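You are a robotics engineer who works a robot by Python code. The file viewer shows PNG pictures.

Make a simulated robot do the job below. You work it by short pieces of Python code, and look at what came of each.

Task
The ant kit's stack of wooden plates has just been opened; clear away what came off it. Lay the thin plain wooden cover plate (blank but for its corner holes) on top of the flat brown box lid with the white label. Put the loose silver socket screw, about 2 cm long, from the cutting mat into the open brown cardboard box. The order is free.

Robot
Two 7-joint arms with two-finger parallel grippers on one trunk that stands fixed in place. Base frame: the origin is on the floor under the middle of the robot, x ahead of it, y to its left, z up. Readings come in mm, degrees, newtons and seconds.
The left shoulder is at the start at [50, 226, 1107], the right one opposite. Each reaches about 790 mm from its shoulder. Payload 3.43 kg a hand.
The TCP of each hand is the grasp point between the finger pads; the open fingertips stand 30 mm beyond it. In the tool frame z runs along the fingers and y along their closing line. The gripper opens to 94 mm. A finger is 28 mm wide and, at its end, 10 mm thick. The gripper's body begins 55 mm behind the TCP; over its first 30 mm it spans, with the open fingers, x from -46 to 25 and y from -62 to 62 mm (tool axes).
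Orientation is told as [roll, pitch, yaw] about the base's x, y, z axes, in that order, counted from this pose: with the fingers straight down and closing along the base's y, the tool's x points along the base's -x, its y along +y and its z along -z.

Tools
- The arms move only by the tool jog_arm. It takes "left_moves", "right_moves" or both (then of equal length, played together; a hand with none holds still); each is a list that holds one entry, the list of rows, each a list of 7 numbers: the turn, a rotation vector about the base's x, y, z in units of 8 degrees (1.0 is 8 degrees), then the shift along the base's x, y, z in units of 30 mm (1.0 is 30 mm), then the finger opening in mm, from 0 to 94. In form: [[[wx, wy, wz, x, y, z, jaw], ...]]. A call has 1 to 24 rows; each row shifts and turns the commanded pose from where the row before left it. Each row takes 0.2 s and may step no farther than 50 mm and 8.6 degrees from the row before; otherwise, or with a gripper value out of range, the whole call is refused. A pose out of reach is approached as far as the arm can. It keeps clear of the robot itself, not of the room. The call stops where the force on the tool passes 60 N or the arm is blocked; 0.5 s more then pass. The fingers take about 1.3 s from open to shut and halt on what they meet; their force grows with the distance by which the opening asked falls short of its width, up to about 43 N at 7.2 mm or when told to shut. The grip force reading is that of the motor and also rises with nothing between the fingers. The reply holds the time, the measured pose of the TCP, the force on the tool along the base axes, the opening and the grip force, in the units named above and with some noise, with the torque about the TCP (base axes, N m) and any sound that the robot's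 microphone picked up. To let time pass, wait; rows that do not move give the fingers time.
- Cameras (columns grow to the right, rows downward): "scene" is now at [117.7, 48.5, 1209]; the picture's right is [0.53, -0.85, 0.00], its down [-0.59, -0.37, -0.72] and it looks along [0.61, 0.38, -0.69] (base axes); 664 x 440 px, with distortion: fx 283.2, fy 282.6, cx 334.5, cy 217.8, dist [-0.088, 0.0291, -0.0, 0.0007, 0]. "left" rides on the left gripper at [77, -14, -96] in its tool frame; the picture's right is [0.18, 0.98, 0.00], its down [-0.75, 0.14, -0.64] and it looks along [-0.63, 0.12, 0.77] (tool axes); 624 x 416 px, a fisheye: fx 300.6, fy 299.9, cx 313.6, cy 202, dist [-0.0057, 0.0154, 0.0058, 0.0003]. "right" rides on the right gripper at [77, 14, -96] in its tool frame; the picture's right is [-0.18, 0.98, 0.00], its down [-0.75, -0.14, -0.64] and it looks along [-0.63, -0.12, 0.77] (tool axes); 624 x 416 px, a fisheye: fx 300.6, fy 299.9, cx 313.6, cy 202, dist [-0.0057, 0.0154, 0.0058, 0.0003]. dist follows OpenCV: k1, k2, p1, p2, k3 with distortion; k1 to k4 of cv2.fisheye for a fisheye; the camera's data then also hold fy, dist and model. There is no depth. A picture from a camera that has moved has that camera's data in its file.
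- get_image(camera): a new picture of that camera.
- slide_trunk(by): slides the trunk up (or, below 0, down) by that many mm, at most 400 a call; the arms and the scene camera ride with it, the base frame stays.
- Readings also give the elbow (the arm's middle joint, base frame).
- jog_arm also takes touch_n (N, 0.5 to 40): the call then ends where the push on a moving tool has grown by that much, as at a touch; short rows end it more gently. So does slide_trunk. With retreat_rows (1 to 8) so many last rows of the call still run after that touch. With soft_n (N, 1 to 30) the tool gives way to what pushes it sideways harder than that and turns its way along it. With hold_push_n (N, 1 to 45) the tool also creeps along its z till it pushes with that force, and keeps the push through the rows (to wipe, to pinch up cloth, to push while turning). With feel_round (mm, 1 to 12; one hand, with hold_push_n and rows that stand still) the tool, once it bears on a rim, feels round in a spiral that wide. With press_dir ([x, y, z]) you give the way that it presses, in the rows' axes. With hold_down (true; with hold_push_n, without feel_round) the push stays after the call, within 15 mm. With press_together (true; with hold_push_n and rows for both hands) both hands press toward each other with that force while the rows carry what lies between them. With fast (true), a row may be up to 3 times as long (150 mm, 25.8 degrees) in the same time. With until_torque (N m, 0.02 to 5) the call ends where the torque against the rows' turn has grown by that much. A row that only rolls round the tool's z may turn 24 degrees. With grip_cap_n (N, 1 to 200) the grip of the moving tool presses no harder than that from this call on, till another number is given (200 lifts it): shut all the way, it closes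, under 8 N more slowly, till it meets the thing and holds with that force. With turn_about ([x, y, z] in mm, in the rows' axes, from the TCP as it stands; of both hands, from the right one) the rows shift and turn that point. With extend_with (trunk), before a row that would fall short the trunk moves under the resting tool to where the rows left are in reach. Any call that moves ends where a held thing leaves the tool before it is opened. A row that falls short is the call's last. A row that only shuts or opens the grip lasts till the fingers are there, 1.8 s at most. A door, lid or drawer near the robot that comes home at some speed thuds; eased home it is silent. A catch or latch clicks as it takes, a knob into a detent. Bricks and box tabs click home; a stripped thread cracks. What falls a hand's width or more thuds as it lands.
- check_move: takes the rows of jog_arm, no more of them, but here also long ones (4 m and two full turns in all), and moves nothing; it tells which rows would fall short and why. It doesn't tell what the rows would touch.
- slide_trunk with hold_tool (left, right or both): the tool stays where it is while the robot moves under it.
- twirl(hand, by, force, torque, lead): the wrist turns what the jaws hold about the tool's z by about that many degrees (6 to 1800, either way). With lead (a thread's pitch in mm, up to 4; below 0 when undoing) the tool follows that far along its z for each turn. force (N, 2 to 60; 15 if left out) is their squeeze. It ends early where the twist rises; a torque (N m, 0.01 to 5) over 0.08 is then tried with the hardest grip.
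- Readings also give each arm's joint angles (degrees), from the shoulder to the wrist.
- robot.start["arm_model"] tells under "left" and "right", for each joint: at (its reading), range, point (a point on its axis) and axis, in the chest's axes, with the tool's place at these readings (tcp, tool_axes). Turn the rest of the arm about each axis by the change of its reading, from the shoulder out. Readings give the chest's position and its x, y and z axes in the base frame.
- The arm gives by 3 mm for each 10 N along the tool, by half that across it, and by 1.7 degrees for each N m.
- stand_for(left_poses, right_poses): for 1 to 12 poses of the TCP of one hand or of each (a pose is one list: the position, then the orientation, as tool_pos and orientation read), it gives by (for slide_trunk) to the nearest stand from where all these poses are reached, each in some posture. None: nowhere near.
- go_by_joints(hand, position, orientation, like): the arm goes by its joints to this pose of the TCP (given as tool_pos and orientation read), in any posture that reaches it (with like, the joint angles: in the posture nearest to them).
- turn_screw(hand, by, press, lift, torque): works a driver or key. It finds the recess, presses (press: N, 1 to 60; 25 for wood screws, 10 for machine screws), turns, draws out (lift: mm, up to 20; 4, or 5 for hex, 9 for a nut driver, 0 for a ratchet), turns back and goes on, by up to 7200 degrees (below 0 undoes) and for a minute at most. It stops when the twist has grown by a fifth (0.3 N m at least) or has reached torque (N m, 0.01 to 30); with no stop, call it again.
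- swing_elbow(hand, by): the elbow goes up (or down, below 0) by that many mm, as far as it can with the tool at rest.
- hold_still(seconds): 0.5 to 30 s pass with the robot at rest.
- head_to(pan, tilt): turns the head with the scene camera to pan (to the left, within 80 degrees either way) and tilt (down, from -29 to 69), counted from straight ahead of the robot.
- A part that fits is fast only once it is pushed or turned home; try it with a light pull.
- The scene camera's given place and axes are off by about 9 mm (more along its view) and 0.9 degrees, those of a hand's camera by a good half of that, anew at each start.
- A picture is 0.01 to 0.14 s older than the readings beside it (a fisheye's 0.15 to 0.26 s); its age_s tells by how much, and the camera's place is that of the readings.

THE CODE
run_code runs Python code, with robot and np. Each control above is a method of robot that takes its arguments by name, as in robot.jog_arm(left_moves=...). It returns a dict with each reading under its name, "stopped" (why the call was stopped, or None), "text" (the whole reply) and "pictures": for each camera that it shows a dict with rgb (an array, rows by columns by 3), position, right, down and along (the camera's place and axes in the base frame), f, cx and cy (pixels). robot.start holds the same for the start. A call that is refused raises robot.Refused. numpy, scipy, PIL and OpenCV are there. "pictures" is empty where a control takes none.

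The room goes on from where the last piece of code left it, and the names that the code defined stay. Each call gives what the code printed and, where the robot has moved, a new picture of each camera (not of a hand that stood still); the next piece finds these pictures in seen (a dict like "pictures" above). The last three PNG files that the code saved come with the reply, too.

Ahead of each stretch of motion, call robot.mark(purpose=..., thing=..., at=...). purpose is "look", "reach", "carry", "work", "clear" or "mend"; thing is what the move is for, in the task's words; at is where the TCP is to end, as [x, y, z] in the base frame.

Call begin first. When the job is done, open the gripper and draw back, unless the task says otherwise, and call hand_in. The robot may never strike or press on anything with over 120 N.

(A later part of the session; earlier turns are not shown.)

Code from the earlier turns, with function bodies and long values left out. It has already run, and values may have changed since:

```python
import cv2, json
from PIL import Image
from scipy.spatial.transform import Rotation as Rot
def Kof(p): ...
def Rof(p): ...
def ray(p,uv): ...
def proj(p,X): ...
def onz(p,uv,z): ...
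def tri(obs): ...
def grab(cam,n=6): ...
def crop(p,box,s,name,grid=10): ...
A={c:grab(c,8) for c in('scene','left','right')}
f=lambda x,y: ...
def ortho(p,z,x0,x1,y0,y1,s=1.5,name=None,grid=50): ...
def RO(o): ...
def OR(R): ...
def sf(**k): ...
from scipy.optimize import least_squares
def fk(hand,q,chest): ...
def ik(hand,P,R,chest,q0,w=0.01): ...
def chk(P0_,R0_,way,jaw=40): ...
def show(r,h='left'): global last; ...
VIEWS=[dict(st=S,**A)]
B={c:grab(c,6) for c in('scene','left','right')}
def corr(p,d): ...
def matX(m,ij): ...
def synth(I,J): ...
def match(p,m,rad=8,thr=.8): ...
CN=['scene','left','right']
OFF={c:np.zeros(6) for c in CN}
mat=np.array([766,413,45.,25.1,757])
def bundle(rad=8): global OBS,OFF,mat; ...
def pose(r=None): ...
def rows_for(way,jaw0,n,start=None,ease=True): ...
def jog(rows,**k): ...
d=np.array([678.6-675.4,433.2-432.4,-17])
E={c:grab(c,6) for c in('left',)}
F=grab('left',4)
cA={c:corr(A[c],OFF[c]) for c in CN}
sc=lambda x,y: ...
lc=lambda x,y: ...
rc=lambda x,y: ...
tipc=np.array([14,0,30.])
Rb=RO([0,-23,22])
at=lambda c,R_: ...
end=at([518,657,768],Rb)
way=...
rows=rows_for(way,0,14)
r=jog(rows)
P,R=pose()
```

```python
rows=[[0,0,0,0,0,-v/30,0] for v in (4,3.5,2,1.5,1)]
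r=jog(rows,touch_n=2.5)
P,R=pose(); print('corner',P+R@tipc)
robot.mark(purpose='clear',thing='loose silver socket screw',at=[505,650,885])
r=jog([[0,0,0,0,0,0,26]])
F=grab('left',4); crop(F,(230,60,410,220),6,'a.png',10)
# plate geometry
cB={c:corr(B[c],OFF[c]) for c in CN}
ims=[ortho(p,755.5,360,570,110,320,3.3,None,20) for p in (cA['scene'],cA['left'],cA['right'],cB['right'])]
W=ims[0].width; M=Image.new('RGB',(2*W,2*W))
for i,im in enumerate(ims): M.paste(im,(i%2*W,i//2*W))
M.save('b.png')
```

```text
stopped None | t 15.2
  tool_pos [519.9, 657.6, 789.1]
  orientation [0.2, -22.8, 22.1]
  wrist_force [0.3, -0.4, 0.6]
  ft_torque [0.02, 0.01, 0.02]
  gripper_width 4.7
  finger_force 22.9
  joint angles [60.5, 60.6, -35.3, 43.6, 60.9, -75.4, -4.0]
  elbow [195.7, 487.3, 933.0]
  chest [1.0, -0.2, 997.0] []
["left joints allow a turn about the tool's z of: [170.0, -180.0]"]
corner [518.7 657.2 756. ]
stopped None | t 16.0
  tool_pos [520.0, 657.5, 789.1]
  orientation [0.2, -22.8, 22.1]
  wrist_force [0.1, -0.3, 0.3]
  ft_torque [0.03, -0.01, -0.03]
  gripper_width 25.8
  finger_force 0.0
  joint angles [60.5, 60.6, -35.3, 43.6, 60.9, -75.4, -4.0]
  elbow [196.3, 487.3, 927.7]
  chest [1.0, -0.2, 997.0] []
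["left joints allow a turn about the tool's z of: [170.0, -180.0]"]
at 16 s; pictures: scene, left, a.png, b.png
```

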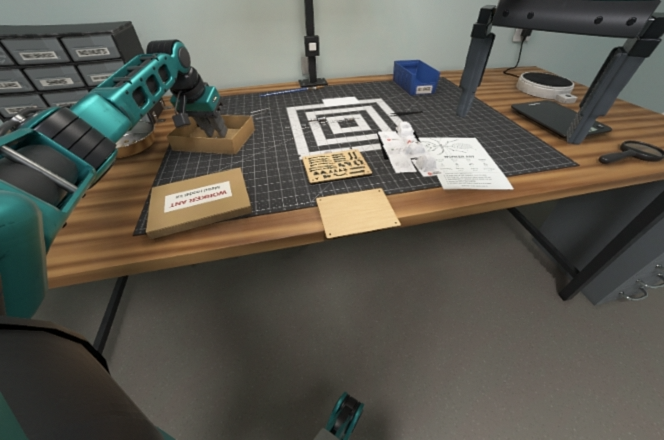

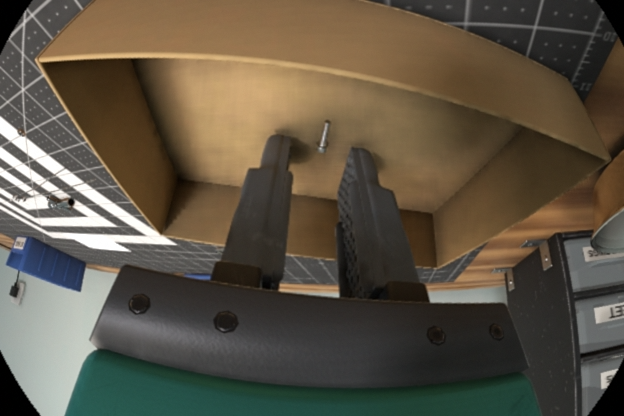

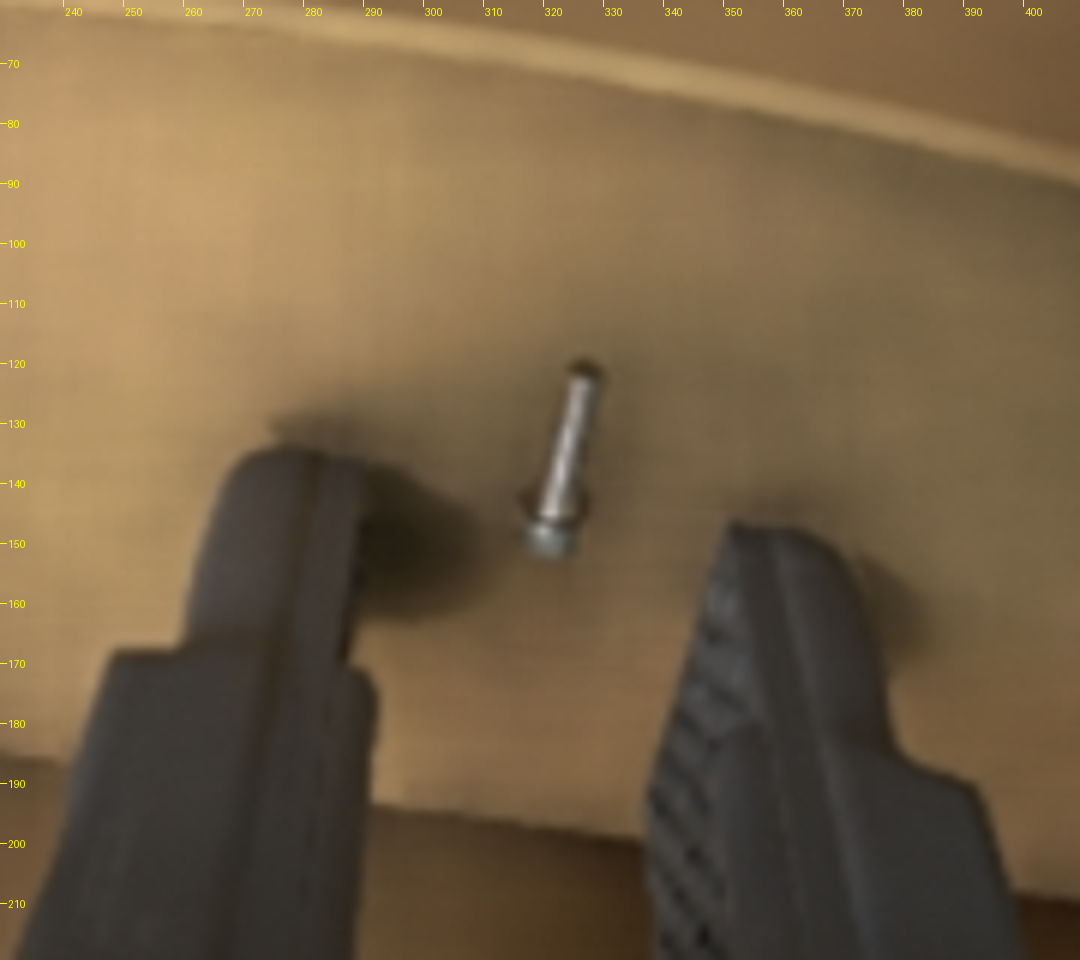

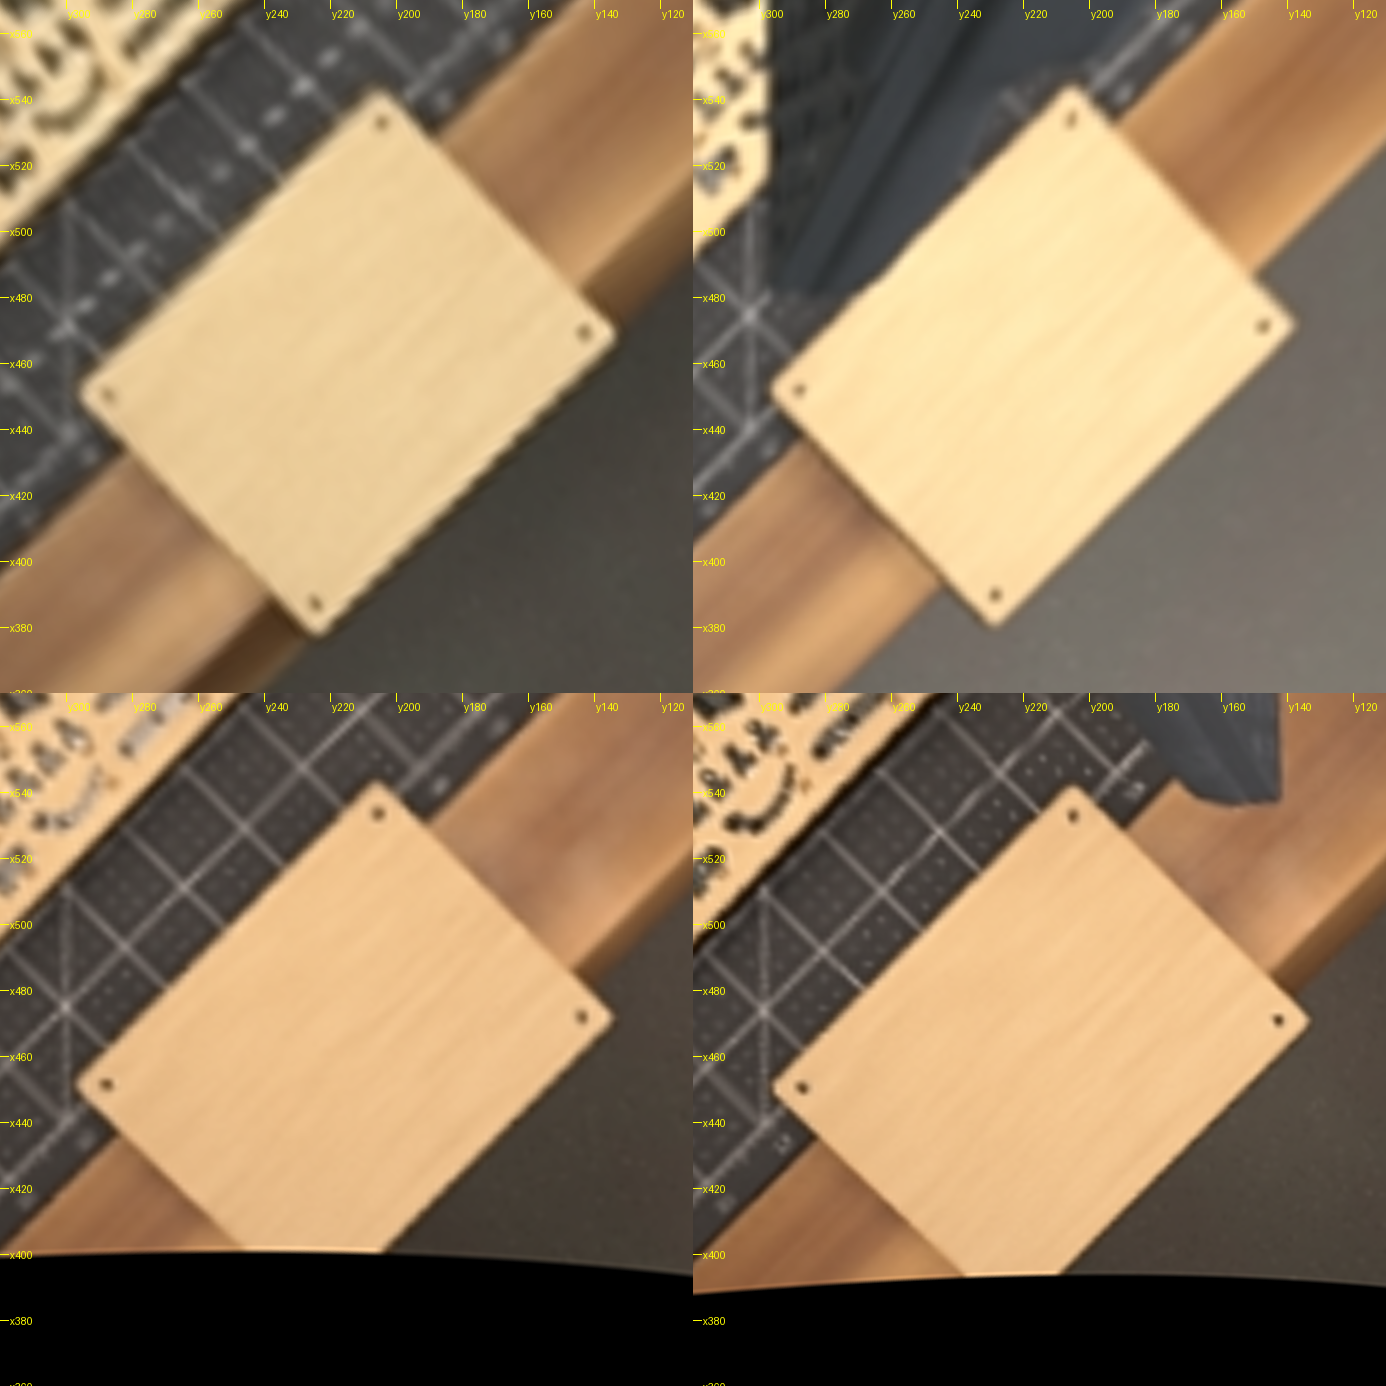

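```python
def bundle2(rad=5):
    global mat,OFF,OBS,CAM
    OBS=[]
    for vi,V in enumerate(VIEWS):
        for c in CN:
            if c in V:
                o=match(corr(V[c],OFF[c]),mat,rad)
                if len(o)>3: OBS.append((vi,c,np.array([a[0] for a in o]),np.array([a[1] for a in o]),np.array([.6 if a[2] else .35 for a in o])))
    def res(x):
        m=x[:5]; rs=[]
        for n,(vi,c,ij,uv,sg) in enumerate(OBS):
            k=CN.index(c); rs.append(((proj(corr(VIEWS[vi][c],x[5+6*k:11+6*k]+x[23+6*n:29+6*n]),matX(m,ij))-uv)/sg[:,None]).ravel())
        pr=x[5:23]/np.r_[5,5,7,.5,.5,.5,3,3,4,.3,.3,.3,3,3,4,.3,.3,.3]
        pv=x[23:]/np.tile([.7,.7,.7,.06,.06,.06],len(OBS))
        e=np.concatenate(rs); e=np.sign(e)*np.sqrt(2*np.log1p(e*e/2))
        return np.r_[e,pr,pv,(m[4]-753)/.5,(m[3]-25.4)/.03]
    s=least_squares(res,np.r_[mat,np.concatenate([OFF[c] for c in CN]),np.zeros(6*len(OBS))])
    mat=s.x[:5]; OFF={c:s.x[5+6*k:11+6*k] for k,c in enumerate(CN)}
    CAM={(vi,c):corr(VIEWS[vi][c],OFF[c]+s.x[23+6*n:29+6*n]) for n,(vi,c,*_) in enumerate(OBS)}
    with np.printoptions(precision=2): print(mat,OFF)
bundle2()
def hole(p,X):
    g=cv2.GaussianBlur(cv2.cvtColor(p['rgb'],cv2.COLOR_RGB2GRAY).astype(np.float32),(0,0),.6)
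    uv=proj(p,X)[0]; u,v=np.round(uv).astype(int)
    if not(4<u<g.shape[1]-4 and 4<v<g.shape[0]-4): return None
    w=g[v-2:v+3,u-2:u+3]
    if np.median(w)<140: return None
    k=np.unravel_index(w.argmin(),w.shape); v+=k[0]-2;u+=k[1]-2
    if g[v,u]>g[v-1:v+2,u-1:u+2].min(): return None
    sp=lambda a,b,c:(a-c)/(2*(a-2*b+c))
    return np.array([u+sp(*g[v,u-1:u+2]),v+sp(*g[v-1:v+2,u])])
H=[]
for X in ([472,144,753],[389,227,753],[451,288,756],[533,205,756]):
    ob=[(p,hole(p,X)) for k,p in CAM.items() if k[0]<2]; ob=[o for o in ob if o[1] is not None]
    t=tri(ob); H.append(t[0]); print(t)
H=np.array(H); nT=np.array([1,1,0])/2**.5; tT=np.array([1,-1,0])/2**.5
print('n',H@nT,'t',H@tT)
# table edge as silhouette in the left camera, and the plate's near edge
def edge(p,tt,n0,n1,z):
    ns=np.arange(n0,n1,.25); out=[]
    for t in tt:
        X=ns[:,None]*nT+t*tT+[0,0,z]; U=proj(p,X).astype(np.float32)
        c=cv2.remap(p['rgb'].astype(np.float32),U[None,:,0],U[None,:,1],cv2.INTER_CUBIC)[0]; v=c[:,0]-c[:,2]
        mid=(v[:8].mean()+v[-8:].mean())/2; out.append(ns[np.argmax(v>mid)])
    return np.array(out)
for k in((0,'left'),(1,'left')):
    print('table edge',edge(CAM[k],[-40,0,40,80,250,280],440,462,750.5),'plate edge',edge(CAM[k],[130,173,215],420,440,753))
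```

```text
[763.8  409.34  45.06  25.41 753.11] {'scene': array([ 3.43, -3.36,  4.23,  0.21,  0.24, -0.28]), 'left': array([-0.57, -4.78,  4.94,  0.12,  0.33,  0.12]), 'right': array([-0.27, -0.16,  5.53,  0.04,  0.4 ,  0.39])}
(array([472.8, 144.4, 752.7]), [array([-0.1, -0. ]), array([0.1, 0.1]), array([0. , 0.1]), array([0.1, 0. ])])
(array([390.7, 226.5, 752.5]), [array([ 0.1, -0.1]), array([ 0.1, -0.1]), array([ 0. , -0.1])])
(array([451.5, 287.5, 756.2]), [array([ 0., -0.]), array([-0.,  0.])])
(array([533.4, 205.3, 756.6]), [array([0.1, 0. ]), array([ 0. , -0.1]), array([ 0. , -0.2]), array([-0.1,  0. ])])
n [436.4 436.5 522.5 522.3] t [232.2 116.1 116.  232. ]
table edge [449.8 450.5 450.2 450.2 449.8 449.5] plate edge [429.  429.  428.8]
table edge [449.5 450.2 450.5 450.5 450.2 449.8] plate edge [429.2 429.5 429.2]
at 16 s; pictures: none, as the robot has not moved
```

```python
P,R=pose()
cF=corr(F,OFF['left'])
for uv in [(249,168),(392,190),(268,136),(373,155),(290,137),(351,146.5),(232,219),(400,219),(260,166),(379,183)]:
    o=R.T@(cF['position']-P); d=R.T@ray(cF,uv); print(uv,o+d*(14-o[0])/d[0])
NT=lambda n,t,z:n*nT+t*tT+np.array([0,0,z])
Rp=RO([92.7,0,-45]); Gp=NT(416,174,750); Pp=NT(380,174,748.3)
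aL=np.radians(53.7); nL=np.array([np.cos(aL),np.sin(aL),0]); tL=np.array([np.sin(aL),-np.cos(aL),0]); EL=np.array([290,427.6,0])
LT=lambda n,t,z:EL+n*nL+t*tL+np.array([0,0,z])
Rl=RO([84,0,-36.3])
for up in (110,150,190):
    z=np.array([0,0,-up])
    w=[(np.array([480,400,900])+z,RO([50,-12,-15])),(NT(395,160,830)+z,RO([85,0,-43])),(Pp+z,Rp),(Gp+z,Rp),(Gp+z+[0,0,50],Rp),(LT(-32,0,810)+z,Rl),(LT(-32,0,780)+z,Rl),(LT(-60,0,780)+z,Rl),(LT(-14,0,790)+z,Rl),(LT(-70,0,850)+z,Rl)]
    print(up,chk(P,R,w,26))
    q=np.array(last['left_joint angles']); c_=np.array(last['chest position'])
    for p_,r_ in w:
        q,e=ik('left',p_,r_,c_,q); print('   ',q,round(e,1),fk('left',q,c_)[2][3]-z)
```

```text
(249, 168) [ 14.  -27.5  -1.5]
(392, 190) [14.  26.4 -1.4]
(268, 136) [ 14.  -24.   24.4]
(373, 155) [14.  22.6 22.9]
(290, 137) [ 14.  -14.6  26.4]
(351, 146.5) [14.  12.8 27. ]
(232, 219) [ 14.  -28.  -28.2]
(400, 219) [ 14.   26.1 -17.6]
(260, 166) [ 14.  -23.9   0.8]
(379, 183) [14.  21.6  1.8]
110 every row is in reach
    [  50.8   55.4  -57.4  109.1   19.2 -110.3   24.9] 0.0 [202.3 465.8 997.3]
    [  16.8   16.9  -65.4  106.5  -65.5 -115.    -6. ] 0.0 [144.3 296.6 826. ]
    [  15.    11.6  -70.3   83.4  -70.1 -110.9   11.5] 0.0 [135.3 268.  817.5]
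    [  16.8   14.5  -68.    83.5  -67.4 -107.4   12.4] 0.0 [144.5 283.8 823.1]
    [  18.4   17.3  -67.5   94.6  -67.9 -109.9    3.1] 0.0 [151.4 297.9 828.8]
    [  -6.2   63.6  -58.6  127.9  -48.3 -115.    27.6] 0.0 [ 45.  490.  956.4]
    [  -6.3   60.2  -59.8  121.6  -49.3 -112.8   30.4] 0.0 [ 42.6 480.5 941. ]
    [ -10.    56.3  -58.8  123.   -54.9 -115.    27. ] 0.0 [ 29.4 468.6 925. ]
    [  -8.7   62.3  -54.4  122.6  -47.6 -109.8   29.6] 0.0 [ 39.1 487.  951.5]
    [ -21.    56.7  -44.7  137.9  -61.  -115.    13.1] 0.0 [  0.3 471.8 935.4]
150 every row is in reach
    [  46.5   54.1  -58.7  106.3   16.  -106.3   27.8] 0.0 [ 197.4  461.6 1022.4]
    [  17.5   17.2  -69.1   99.3  -61.8 -115.     2.8] 0.0 [146.9 297.7 867.2]
    [  16.2    9.2  -73.3   72.9  -66.  -110.4   20.4] 0.0 [140.8 254.9 857.5]
    [  18.1   12.1  -71.4   73.1  -63.9 -106.9   21. ] 0.0 [150.6 270.4 862.8]
    [  19.4   16.   -71.2   85.9  -64.6 -110.2   11.5] 0.0 [155.7 291.2 868.7]
    [  -2.2   60.2  -65.2  119.4  -47.6 -113.8   33.1] 0.0 [ 53.  480.  979.9]
    [  -2.3   56.6  -66.   112.7  -48.2 -111.6   36. ] 0.0 [ 51.9 469.2 964.5]
    [  -4.    53.7  -67.1  114.   -51.8 -115.    34.1] 0.0 [ 45.2 459.6 952.4]
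    [  -2.3   59.3  -63.6  113.9  -46.3 -109.5   35.7] 0.0 [ 53.2 477.5 976.2]
    [ -16.3   55.6  -51.8  129.7  -59.4 -115.    20.1] 0.0 [ 11.  467.4 966.5]
190 every row is in reach
    [  42.8   52.3  -60.1  102.5   12.8 -102.1   30.4] 0.0 [ 193.7  455.4 1047.5]
    [  19.2   16.7  -73.7   91.1  -56.9 -115.    12. ] 0.0 [154.  294.3 908.8]
    [  17.9    5.3  -77.1   60.1  -60.6 -109.3   30. ] 0.0 [148.7 234.2 898.7]
    [  19.9    8.2  -75.7   60.4  -59.1 -105.8   30.4] 0.0 [159.2 249.5 903.4]
    [  21.1   13.8  -75.8   75.9  -59.9 -110.2   20.5] 0.0 [163.5 279.1 909.2]
    [   1.6   56.3  -71.1  110.4  -46.1 -112.5   38.8] 0.0 [  62.7  467.7 1002.9]
    [   1.5   52.6  -71.7  103.2  -46.4 -110.1   41.8] 0.0 [ 62.6 455.2 987.6]
    [   0.3   50.1  -73.2  104.4  -48.8 -114.    40.7] 0.0 [ 57.9 446.3 977.5]
    [   2.3   55.3  -70.5  104.6  -44.7 -108.4   41.6] 0.0 [ 65.3 464.5 999. ]
    [ -11.    53.8  -59.2  121.1  -57.  -115.    27.1] 0.0 [ 24.2 460.7 995.5]
at 16 s; pictures: scene
```

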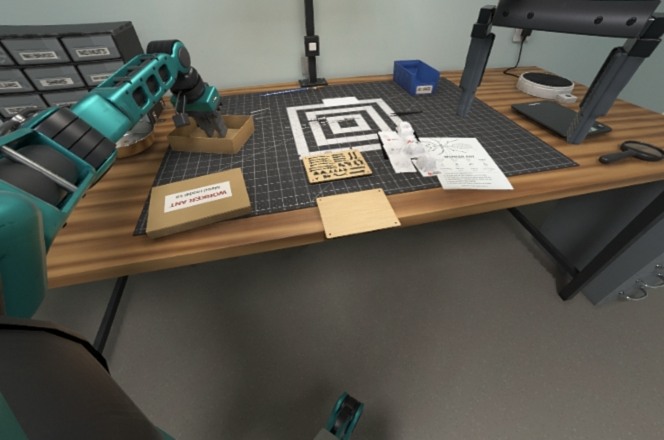

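```python
robot.mark(purpose='clear',thing='loose silver socket screw',at=[520,657,919])
r=robot.slide_trunk(by=130); show(r)
Gv={c:grab(c,4) for c in('scene','left')}; VIEWS.append(dict(st=r,**Gv)); Image.fromarray(Gv['left']['rgb']).resize((1248,832),Image.BICUBIC).save('a.png')
way=[(np.array([480,400,895]),RO([50,-12,-15]),26),(NT(400,155,830),RO([85,0,-42]),26),(Pp,Rp,26)]
rows=rows_for(way,26,22)
pts=np.array([[x,y,30] for x in(-14,14) for y in(-24,24)]+[[x,y,z] for x in(-46,25) for y in(-62,62) for z in(-55,-130)]+[[100,y,z] for y in(-40,12) for z in(-70,-120)])
def sweep(rows):
    P,R=pose(); out=[]
    for x in rows:
        P=P+30*np.array(x[3:6]); R=Rot.from_rotvec(np.radians(8*np.array(x[:3]))).as_matrix()@R; out.append((P,R))
    return out
low=[]
for P_,R_ in sweep(rows):
    X=P_+pts@R_.T; m=X@nT>422; low.append(X[m,2].min() if m.any() else 9999)
t=robot.check_move(left_moves=[rows])['text']; print(t,np.array(low),max(np.linalg.norm(x[:3]) for x in rows),max(np.linalg.norm(x[3:6]) for x in rows))
if 'every row' in t and min(low)>790:
    robot.mark(purpose='reach',thing='thin plain wooden cover plate',at=[float(v) for v in Gp])
    r=jog(rows); print(Pp)
    Hv={c:grab(c,6) for c in('scene','left','right')}; VIEWS.append(dict(st=r,scene=Hv['scene'],right=Hv['right']))
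    crop(Hv['left'],(220,0,430,230),5,'b.png')
```

```text
stopped None | t 18.2
  tool_pos [519.1, 656.1, 918.3]
  orientation [0.2, -22.9, 22.1]
  wrist_force [0.6, 0.9, 0.1]
  ft_torque [0.01, 0.0, 0.0]
  gripper_width 25.8
  finger_force 0.0
  joint angles [60.4, 60.8, -35.9, 43.9, 61.4, -75.2, -3.7]
  elbow [196.0, 485.8, 1060.9]
  chest [0.2, -0.2, 1126.2] []
every row is in reach [ 884.2  882.3  879.4  876.3  873.   869.6  866.1  862.7  859.4  856.2
  853.   849.3  845.   837.   833.8  826.6  818.1  808.2  793.5 9999.
 9999.  9999. ] 0.690784687145672 1.213165880588014
stopped None | t 25.2
  tool_pos [392.5, 146.5, 749.1]
  orientation [92.9, -0.1, -45.2]
  wrist_force [0.0, 0.4, 0.1]
  ft_torque [-0.01, 0.03, 0.01]
  gripper_width 25.8
  finger_force 0.1
  joint angles [5.2, 5.5, -55.5, 78.3, -83.3, -98.8, 13.0]
  elbow [91.5, 238.4, 826.1]
  chest [-0.0, 0.4, 1125.8] []
["left joints allow a turn about the tool's z of: [190.0, 0.0]"]
[391.7 145.7 748.3]
at 25 s; pictures: scene, right, left, a.png, b.png
```

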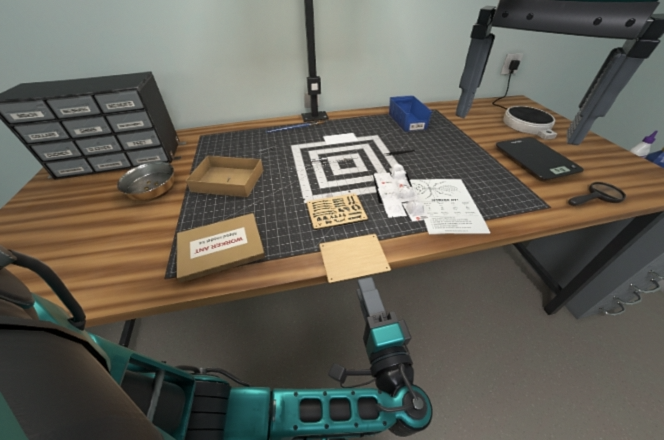

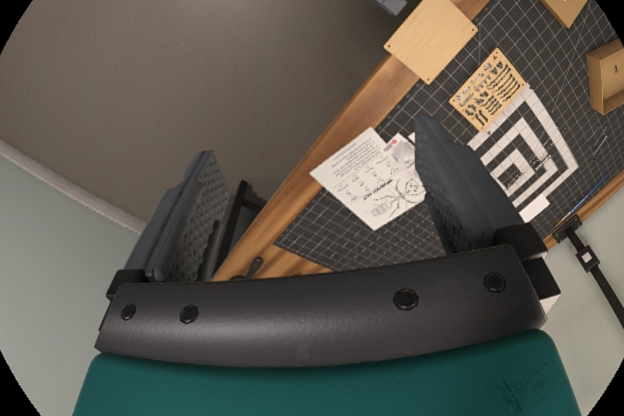

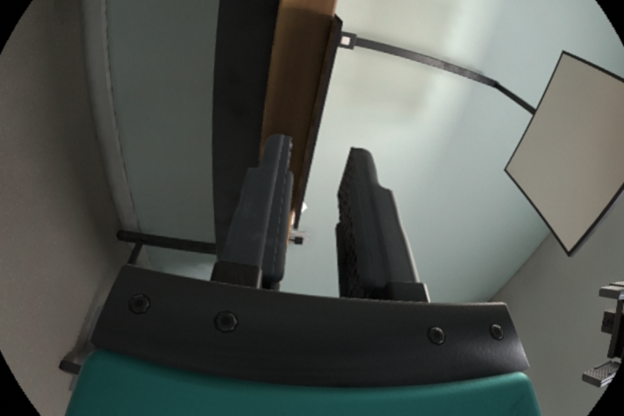

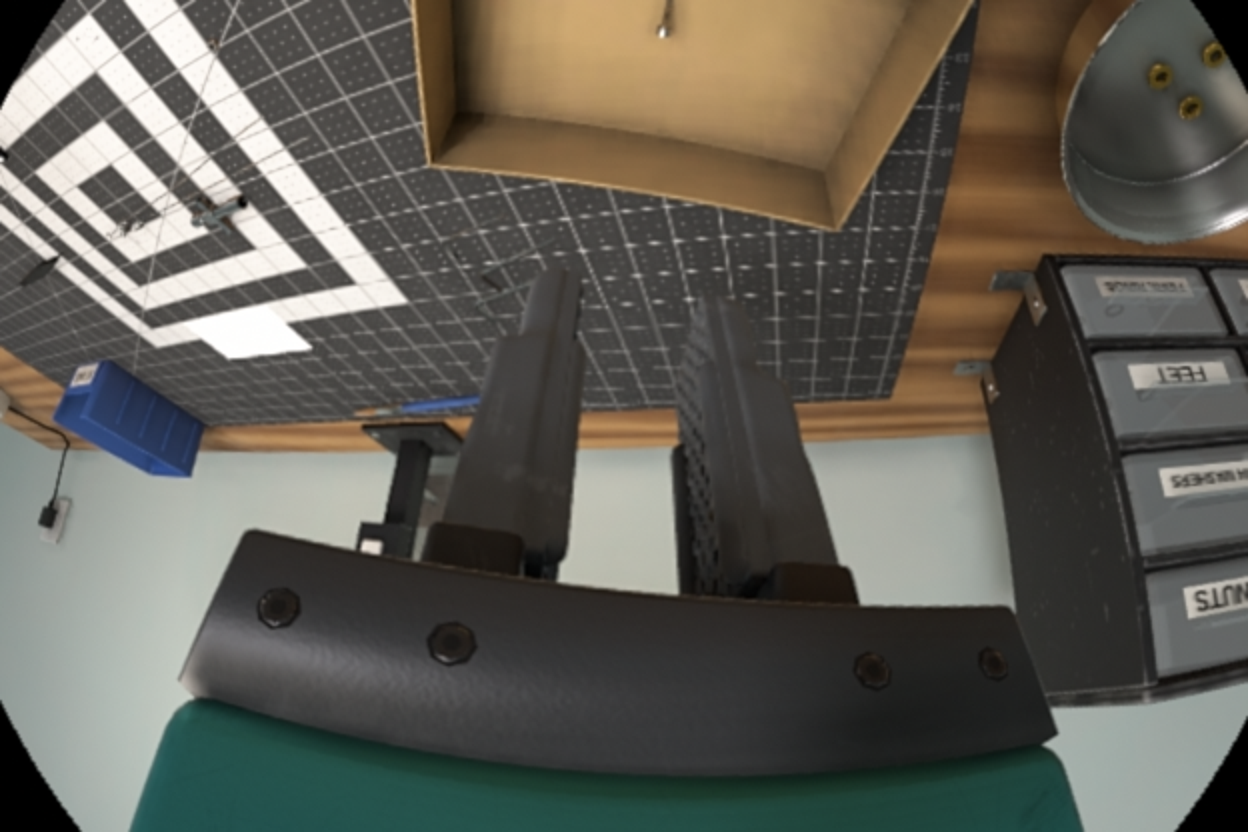

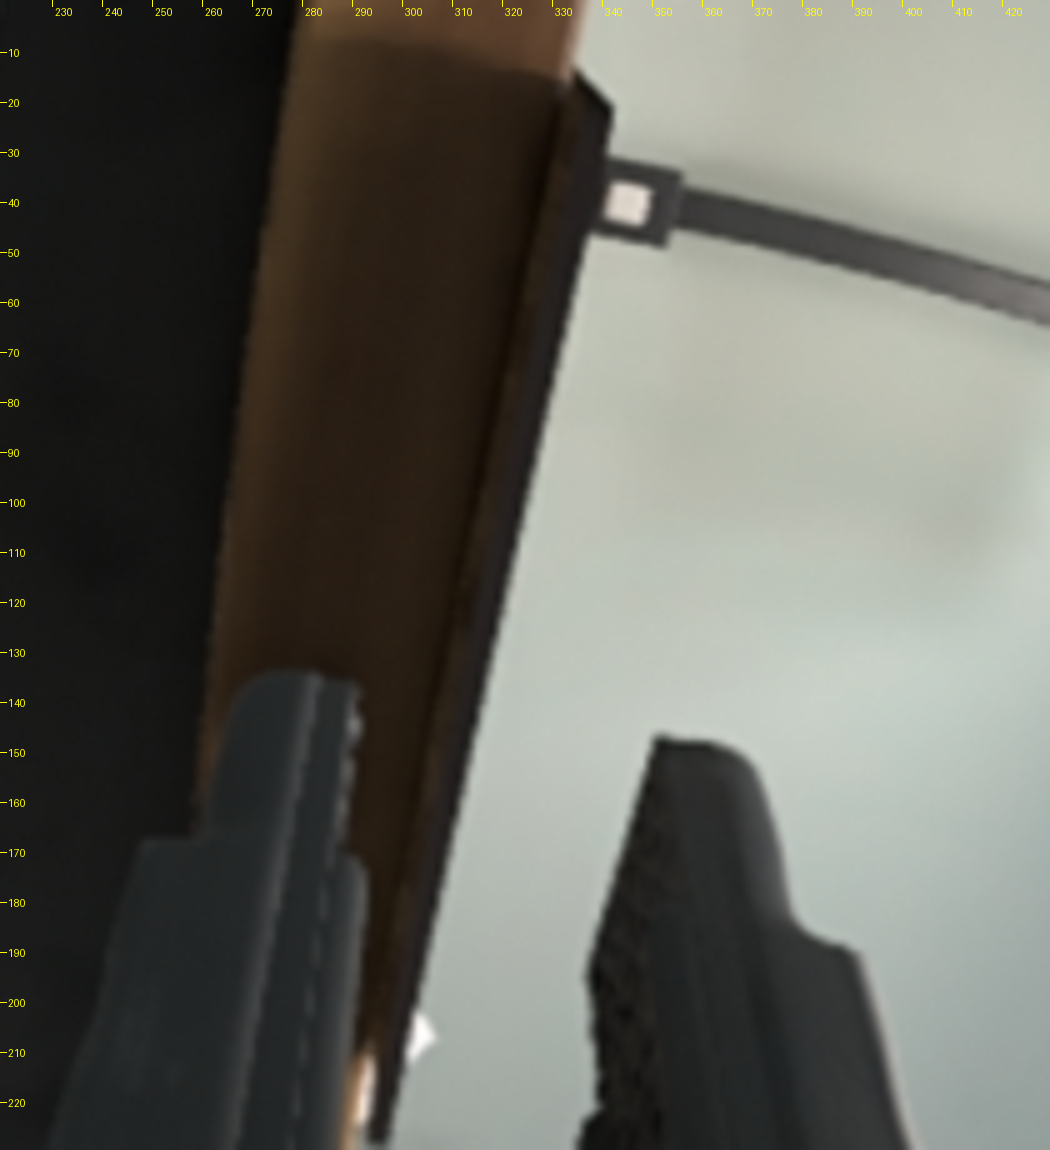

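```python
P,R=pose(); cH=corr(Hv['left'],OFF['left']); pc=lambda x,y:(220+x/5-.5,y/5-.5)
def onplane(p,uv,n,c):
    d=ray(p,uv); return p['position']+d*(c-p['position']@n)/(d@n)
for xy in [(614,108),(546,430),(480,705),(388,1138),(585,103),(520,430),(457,705)]:
    X=onplane(cH,pc(*xy),nT,429.4); print(xy,round(X@tT,1),round(X[2],1),R.T@(X-P))
for xy in [(586,10),(574,68),(375,1065)]:
    X=onplane(cH,pc(*xy),nT,451); print('table',xy,round(X@tT,1),round(X[2],1))
print(P@nT,P@tT,P[2])
```

```text
(614, 108) 108.8 751.0 [65.3 -0.4 48.1]
(546, 430) 140.3 751.5 [33.8 -0.  48.2]
(480, 705) 170.9 751.0 [ 3.2 -0.5 48.3]
(388, 1138) 235.2 751.2 [-61.1  -0.5  48.5]
(585, 103) 108.9 748.4 [65.3 -3.  48. ]
(520, 430) 140.7 749.1 [33.4 -2.4 48.1]
(457, 705) 171.3 748.7 [ 2.8 -2.9 48.2]
table (586, 10) 101.0 749.4
table (574, 68) 107.3 749.5
table (375, 1065) 242.5 750.5
381.13055505954907 173.94826817189067 749.1
at 25 s; pictures: none, as the robot has not moved
```

```python
rows=rows_for([(NT(416,174,750.2),R,16)],26,6)
r=jog(rows,touch_n=4); P,R=pose(); print(P@nT,P@tT,P[2])
if r['stopped'] is None:
    r=jog([[0,0,0,0,0,0,0]],grip_cap_n=35); P,R=pose(); print(P@nT,P@tT,P[2])
Iv={c:grab(c,6) for c in('scene','left','right')}; stI=r
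crop(Iv['left'],(220,0,430,230),5,'a.png'); crop(Iv['scene'],(290,200,430,330),7,'b.png')
```

```text
stopped None | t 27.3
  tool_pos [416.2, 171.2, 750.5]
  orientation [92.9, -0.1, -45.3]
  wrist_force [0.6, 0.1, 0.3]
  ft_torque [0.01, 0.05, -0.02]
  gripper_width 15.9
  finger_force 0.1
  joint angles [7.0, 8.0, -53.1, 78.7, -80.9, -95.5, 13.2]
  elbow [99.6, 250.4, 827.6]
  chest [-0.0, 0.4, 1125.7] []
["left joints allow a turn about the tool's z of: [190.0, -160.0]"]
415.35452326897797 173.24116139070412 750.5
stopped None | t 28.3
  tool_pos [416.2, 171.1, 750.1]
  orientation [92.9, -0.1, -45.3]
  wrist_force [0.3, -0.4, 0.1]
  ft_torque [0.0, 0.03, -0.03]
  gripper_width 1.4
  finger_force 43.4
  joint angles [7.0, 8.0, -53.1, 78.6, -80.9, -95.5, 13.3]
  elbow [99.6, 250.4, 827.6]
  chest [-0.0, 0.4, 1125.7] []
["left joints allow a turn about the tool's z of: [190.0, -160.0]"]
415.2838125908593 173.31187206882277 750.1
at 28 s; pictures: scene, left, a.png, b.png
```

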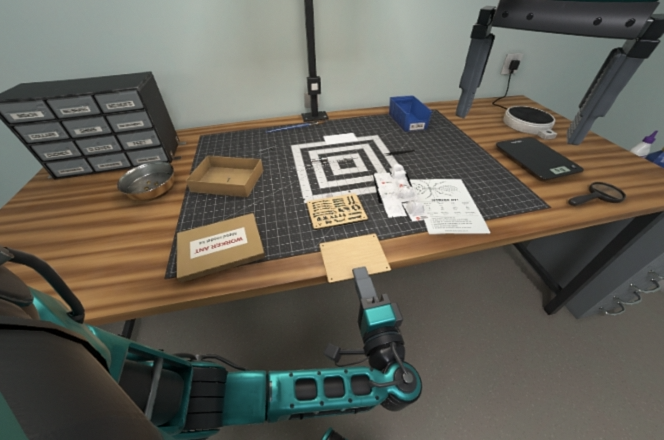

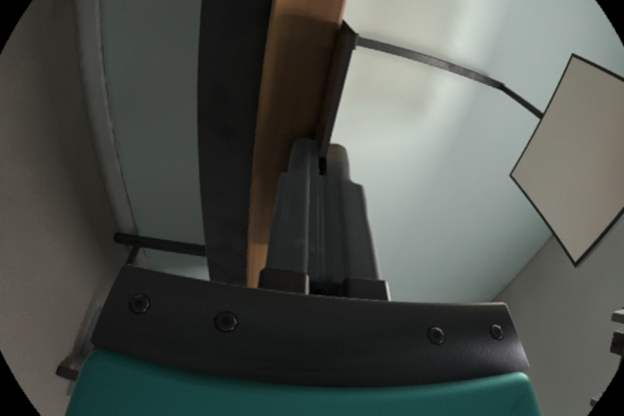

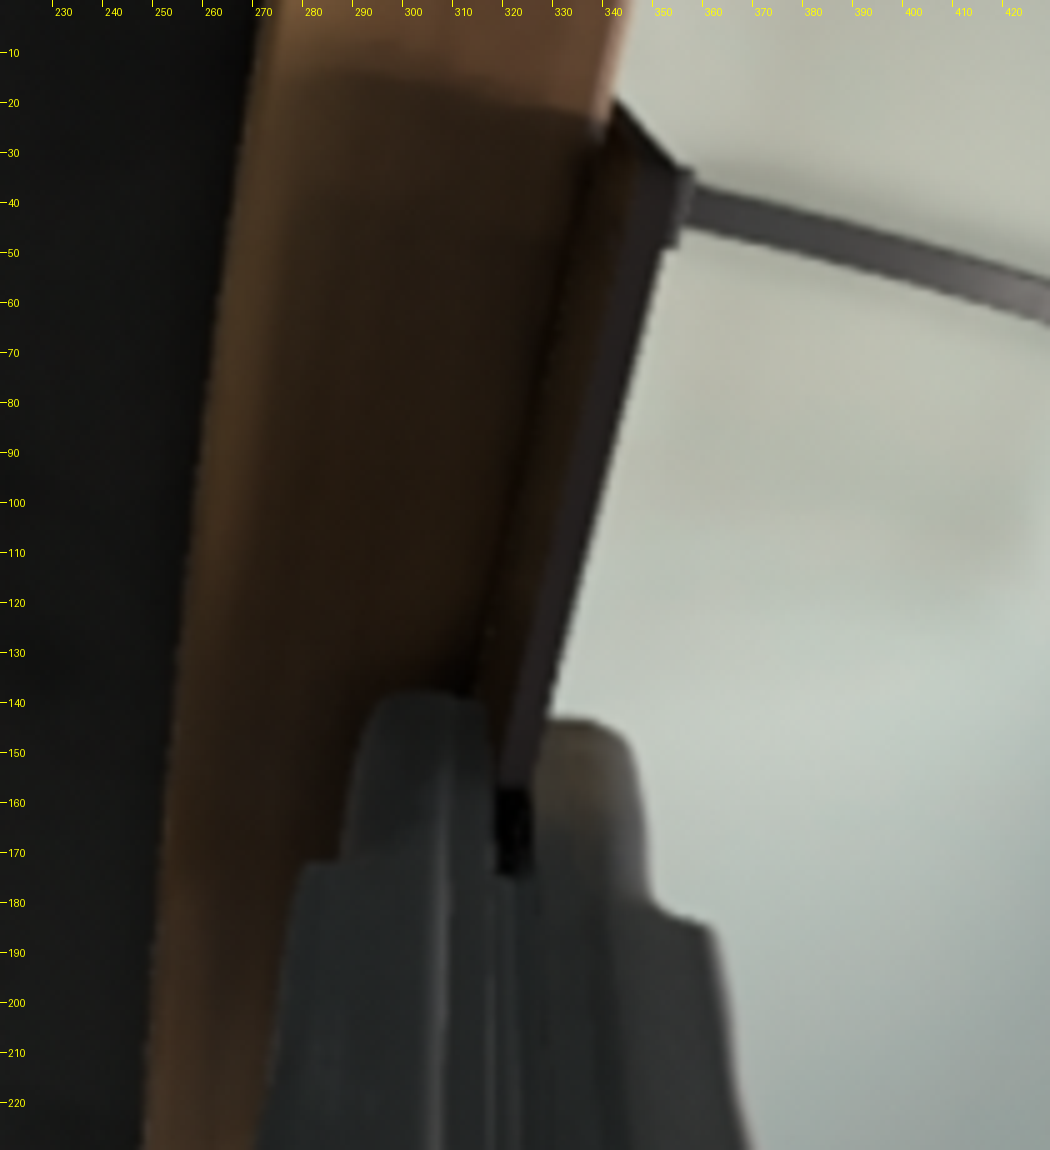

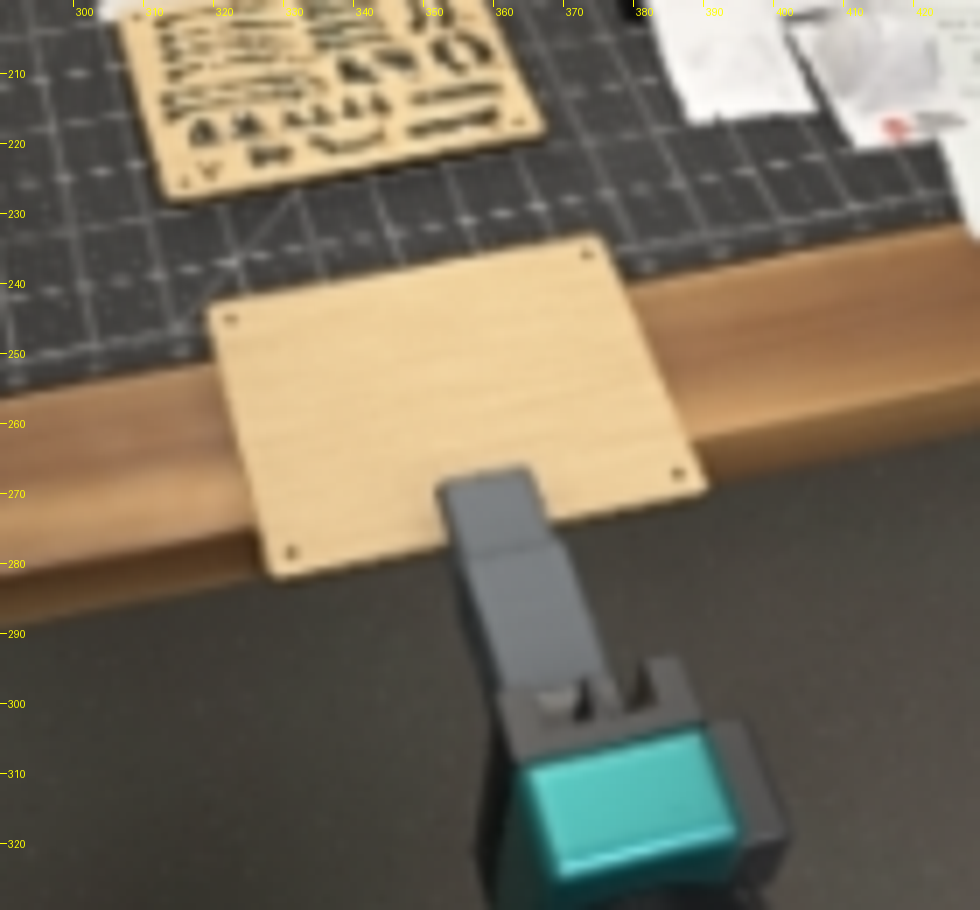

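```python
bundle2()
cA={c:CAM[(0,c)] for c in CN}
print(tri([(cA['scene'],sc(709,502)),(cA['left'],lc(387,620)),(cA['right'],rc(453,249))]))
print('label',tri([(cA['scene'],sc(645,599)),(cA['left'],lc(367,465)),(cA['right'],rc(420,27))]))
def edge2(p,X0,d,L=8):
    s_=np.arange(-L,L,.2); U=proj(p,X0+s_[:,None]*d).astype(np.float32)
    if U.min()<2: return np.nan
    c=cv2.remap(p['rgb'].astype(np.float32),U[None,:,0],U[None,:,1],cv2.INTER_CUBIC)[0]; v=c.sum(1)
    g=abs(np.gradient(cv2.GaussianBlur(v[None],(0,0),3)[0])); return s_[g.argmax()]
for k in((0,'left'),(1,'left'),(0,'scene'),(6,'scene')):
    p=CAM[k]
    print(k,'near',np.array([edge2(p,LT(0,t,769.5),nL,5) for t in(-70,-35,0,35,70)]),'far',np.array([131+edge2(p,LT(131,t,769.5),nL) for t in(-70,0,70)]),
      'L',np.array([-88+edge2(p,LT(n,-88,769.5),tL) for n in(80,110)]),'R',np.array([88+edge2(p,LT(n,88,769.5),tL) for n in(20,65,110)]))
P,R=pose(); Rl=RO([86.5,0,-36.6])
way=[(P+[0,0,25],R,0),(NT(432,120,803),RO([92,0,-44]),0),(NT(468,-50,808),RO([87.5,0,-37.5]),0),(LT(-33,-.7,790),Rl,0)]
rows=rows_for(way,0,14)
print(robot.check_move(left_moves=[rows])['text'])
for P_,R_ in sweep(rows):
    X=P_+pts[4:]@R_.T; print(P_,round((X@nT).max()),P_+R_@np.array([65,-1.5,114]))
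```

```text
[763.66 409.49  45.05  25.41 753.08] {'scene': array([ 3.2 , -3.36,  4.13,  0.21,  0.25, -0.27]), 'left': array([-0.48, -4.65,  4.67,  0.11,  0.32,  0.13]), 'right': array([-0.  , -0.13,  5.15,  0.04,  0.42,  0.44])}
(array([438.5, 480.5, 771. ]), [array([ 0., -0.]), array([ 0. , -0.1]), array([0., 0.])])
label (array([392.3, 464.2, 771.3]), [array([-0. ,  0.2]), array([-0.1,  0.1]), array([0.2, 0.2])])
(0, 'left') near [ nan  nan -0.6 -1.  -1.4] far [130.8 130.6 131. ] L [-88. -88.] R [89.  88.8 89. ]
(1, 'left') near [ nan  nan -1.  -1.  -1.4] far [130.8 131.  131. ] L [-88.2 -87.8] R [89.2 89.4 89.2]
(0, 'scene') near [-0.6 -0.6  0.2 -1.4 -1.4] far [130.4 131.8 132.4] L [-89.2 -88. ] R [88.6 88.6 89.4]
(6, 'scene') near [-0.8 -0.8 -0.2 -1.  -0.8] far [130.4 132.  131.6] L [-88.6 -88.4] R [89.  88.6 89.6]
every row is in reach
[416.2 171.1 761.4] 364 [451.5 297.4 765.6]
[415.9 171.7 778.2] 364 [451.  298.1 782.3]
[407.6 188.  792.9] 369 [441.5 314.8 796.3]
[394.2 213.6 802. ] 378 [427.  340.6 804.7]
[382.2 234.6 804. ] 384 [413.2 362.1 805.6]
[369.5 255.5 805.2] 390 [398.5 383.5 805.5]
[356.1 276.8 806.2] 396 [382.9 405.2 805.2]
[342.1 298.1 807. ] 402 [366.9 427.  804.7]
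[327.9 319.4 807.5] 408 [350.6 448.6 803.9]
[313.7 340.2 807.9] 415 [334.2 469.7 803. ]
[299.8 360.3 808. ] 420 [318.1 490.1 801.9]
[286.2 379.5 804.4] 426 [303.1 509.4 797.2]
[275.3 394.2 795. ] 429 [291.4 524.2 786.9]
[269.9 401.4 790. ] 431 [285.5 531.5 781.5]
at 28 s; pictures: scene
```

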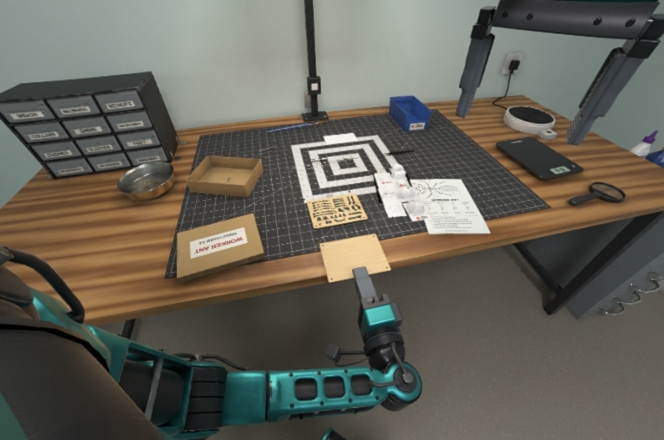

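```python
way=[(P+[0,0,25],R,0),(NT(432,120,803),RO([92,0,-44]),0),(NT(468,-50,808),RO([87.5,0,-37.5]),0),(LT(-33.5,-.3,792),Rl,0)]
rows=rows_for(way,0,16)
robot.mark(purpose='carry',thing='thin plain wooden cover plate onto the flat brown box lid',at=[float(v) for v in LT(-33.5,-.3,779)])
r=jog(rows); P,R=pose(); print((P-EL)@nL,(P-EL)@tL,P[2])
Jv={c:grab(c,6) for c in('scene','left')}; stJ=r
crop(Jv['left'],(200,0,430,230),5,'a.png'); crop(Jv['scene'],(150,190,300,340),7,'b.png')
```

```text
stopped None | t 32.0
  tool_pos [270.2, 400.8, 792.2]
  orientation [86.5, 0.2, -36.6]
  wrist_force [-0.3, 0.1, -0.3]
  ft_torque [-0.03, 0.02, 0.01]
  gripper_width 1.4
  finger_force 43.0
  joint angles [-25.9, 47.2, -34.5, 118.1, -64.4, -98.7, 21.8]
  elbow [-26.4, 440.9, 927.6]
  chest [-0.0, 0.4, 1125.6] []
["left joints allow a turn about the tool's z of: [200.0, -160.0]"]
-33.320738904484784 -0.09142679670153535 792.2
at 32 s; pictures: scene, left, a.png, b.png
```

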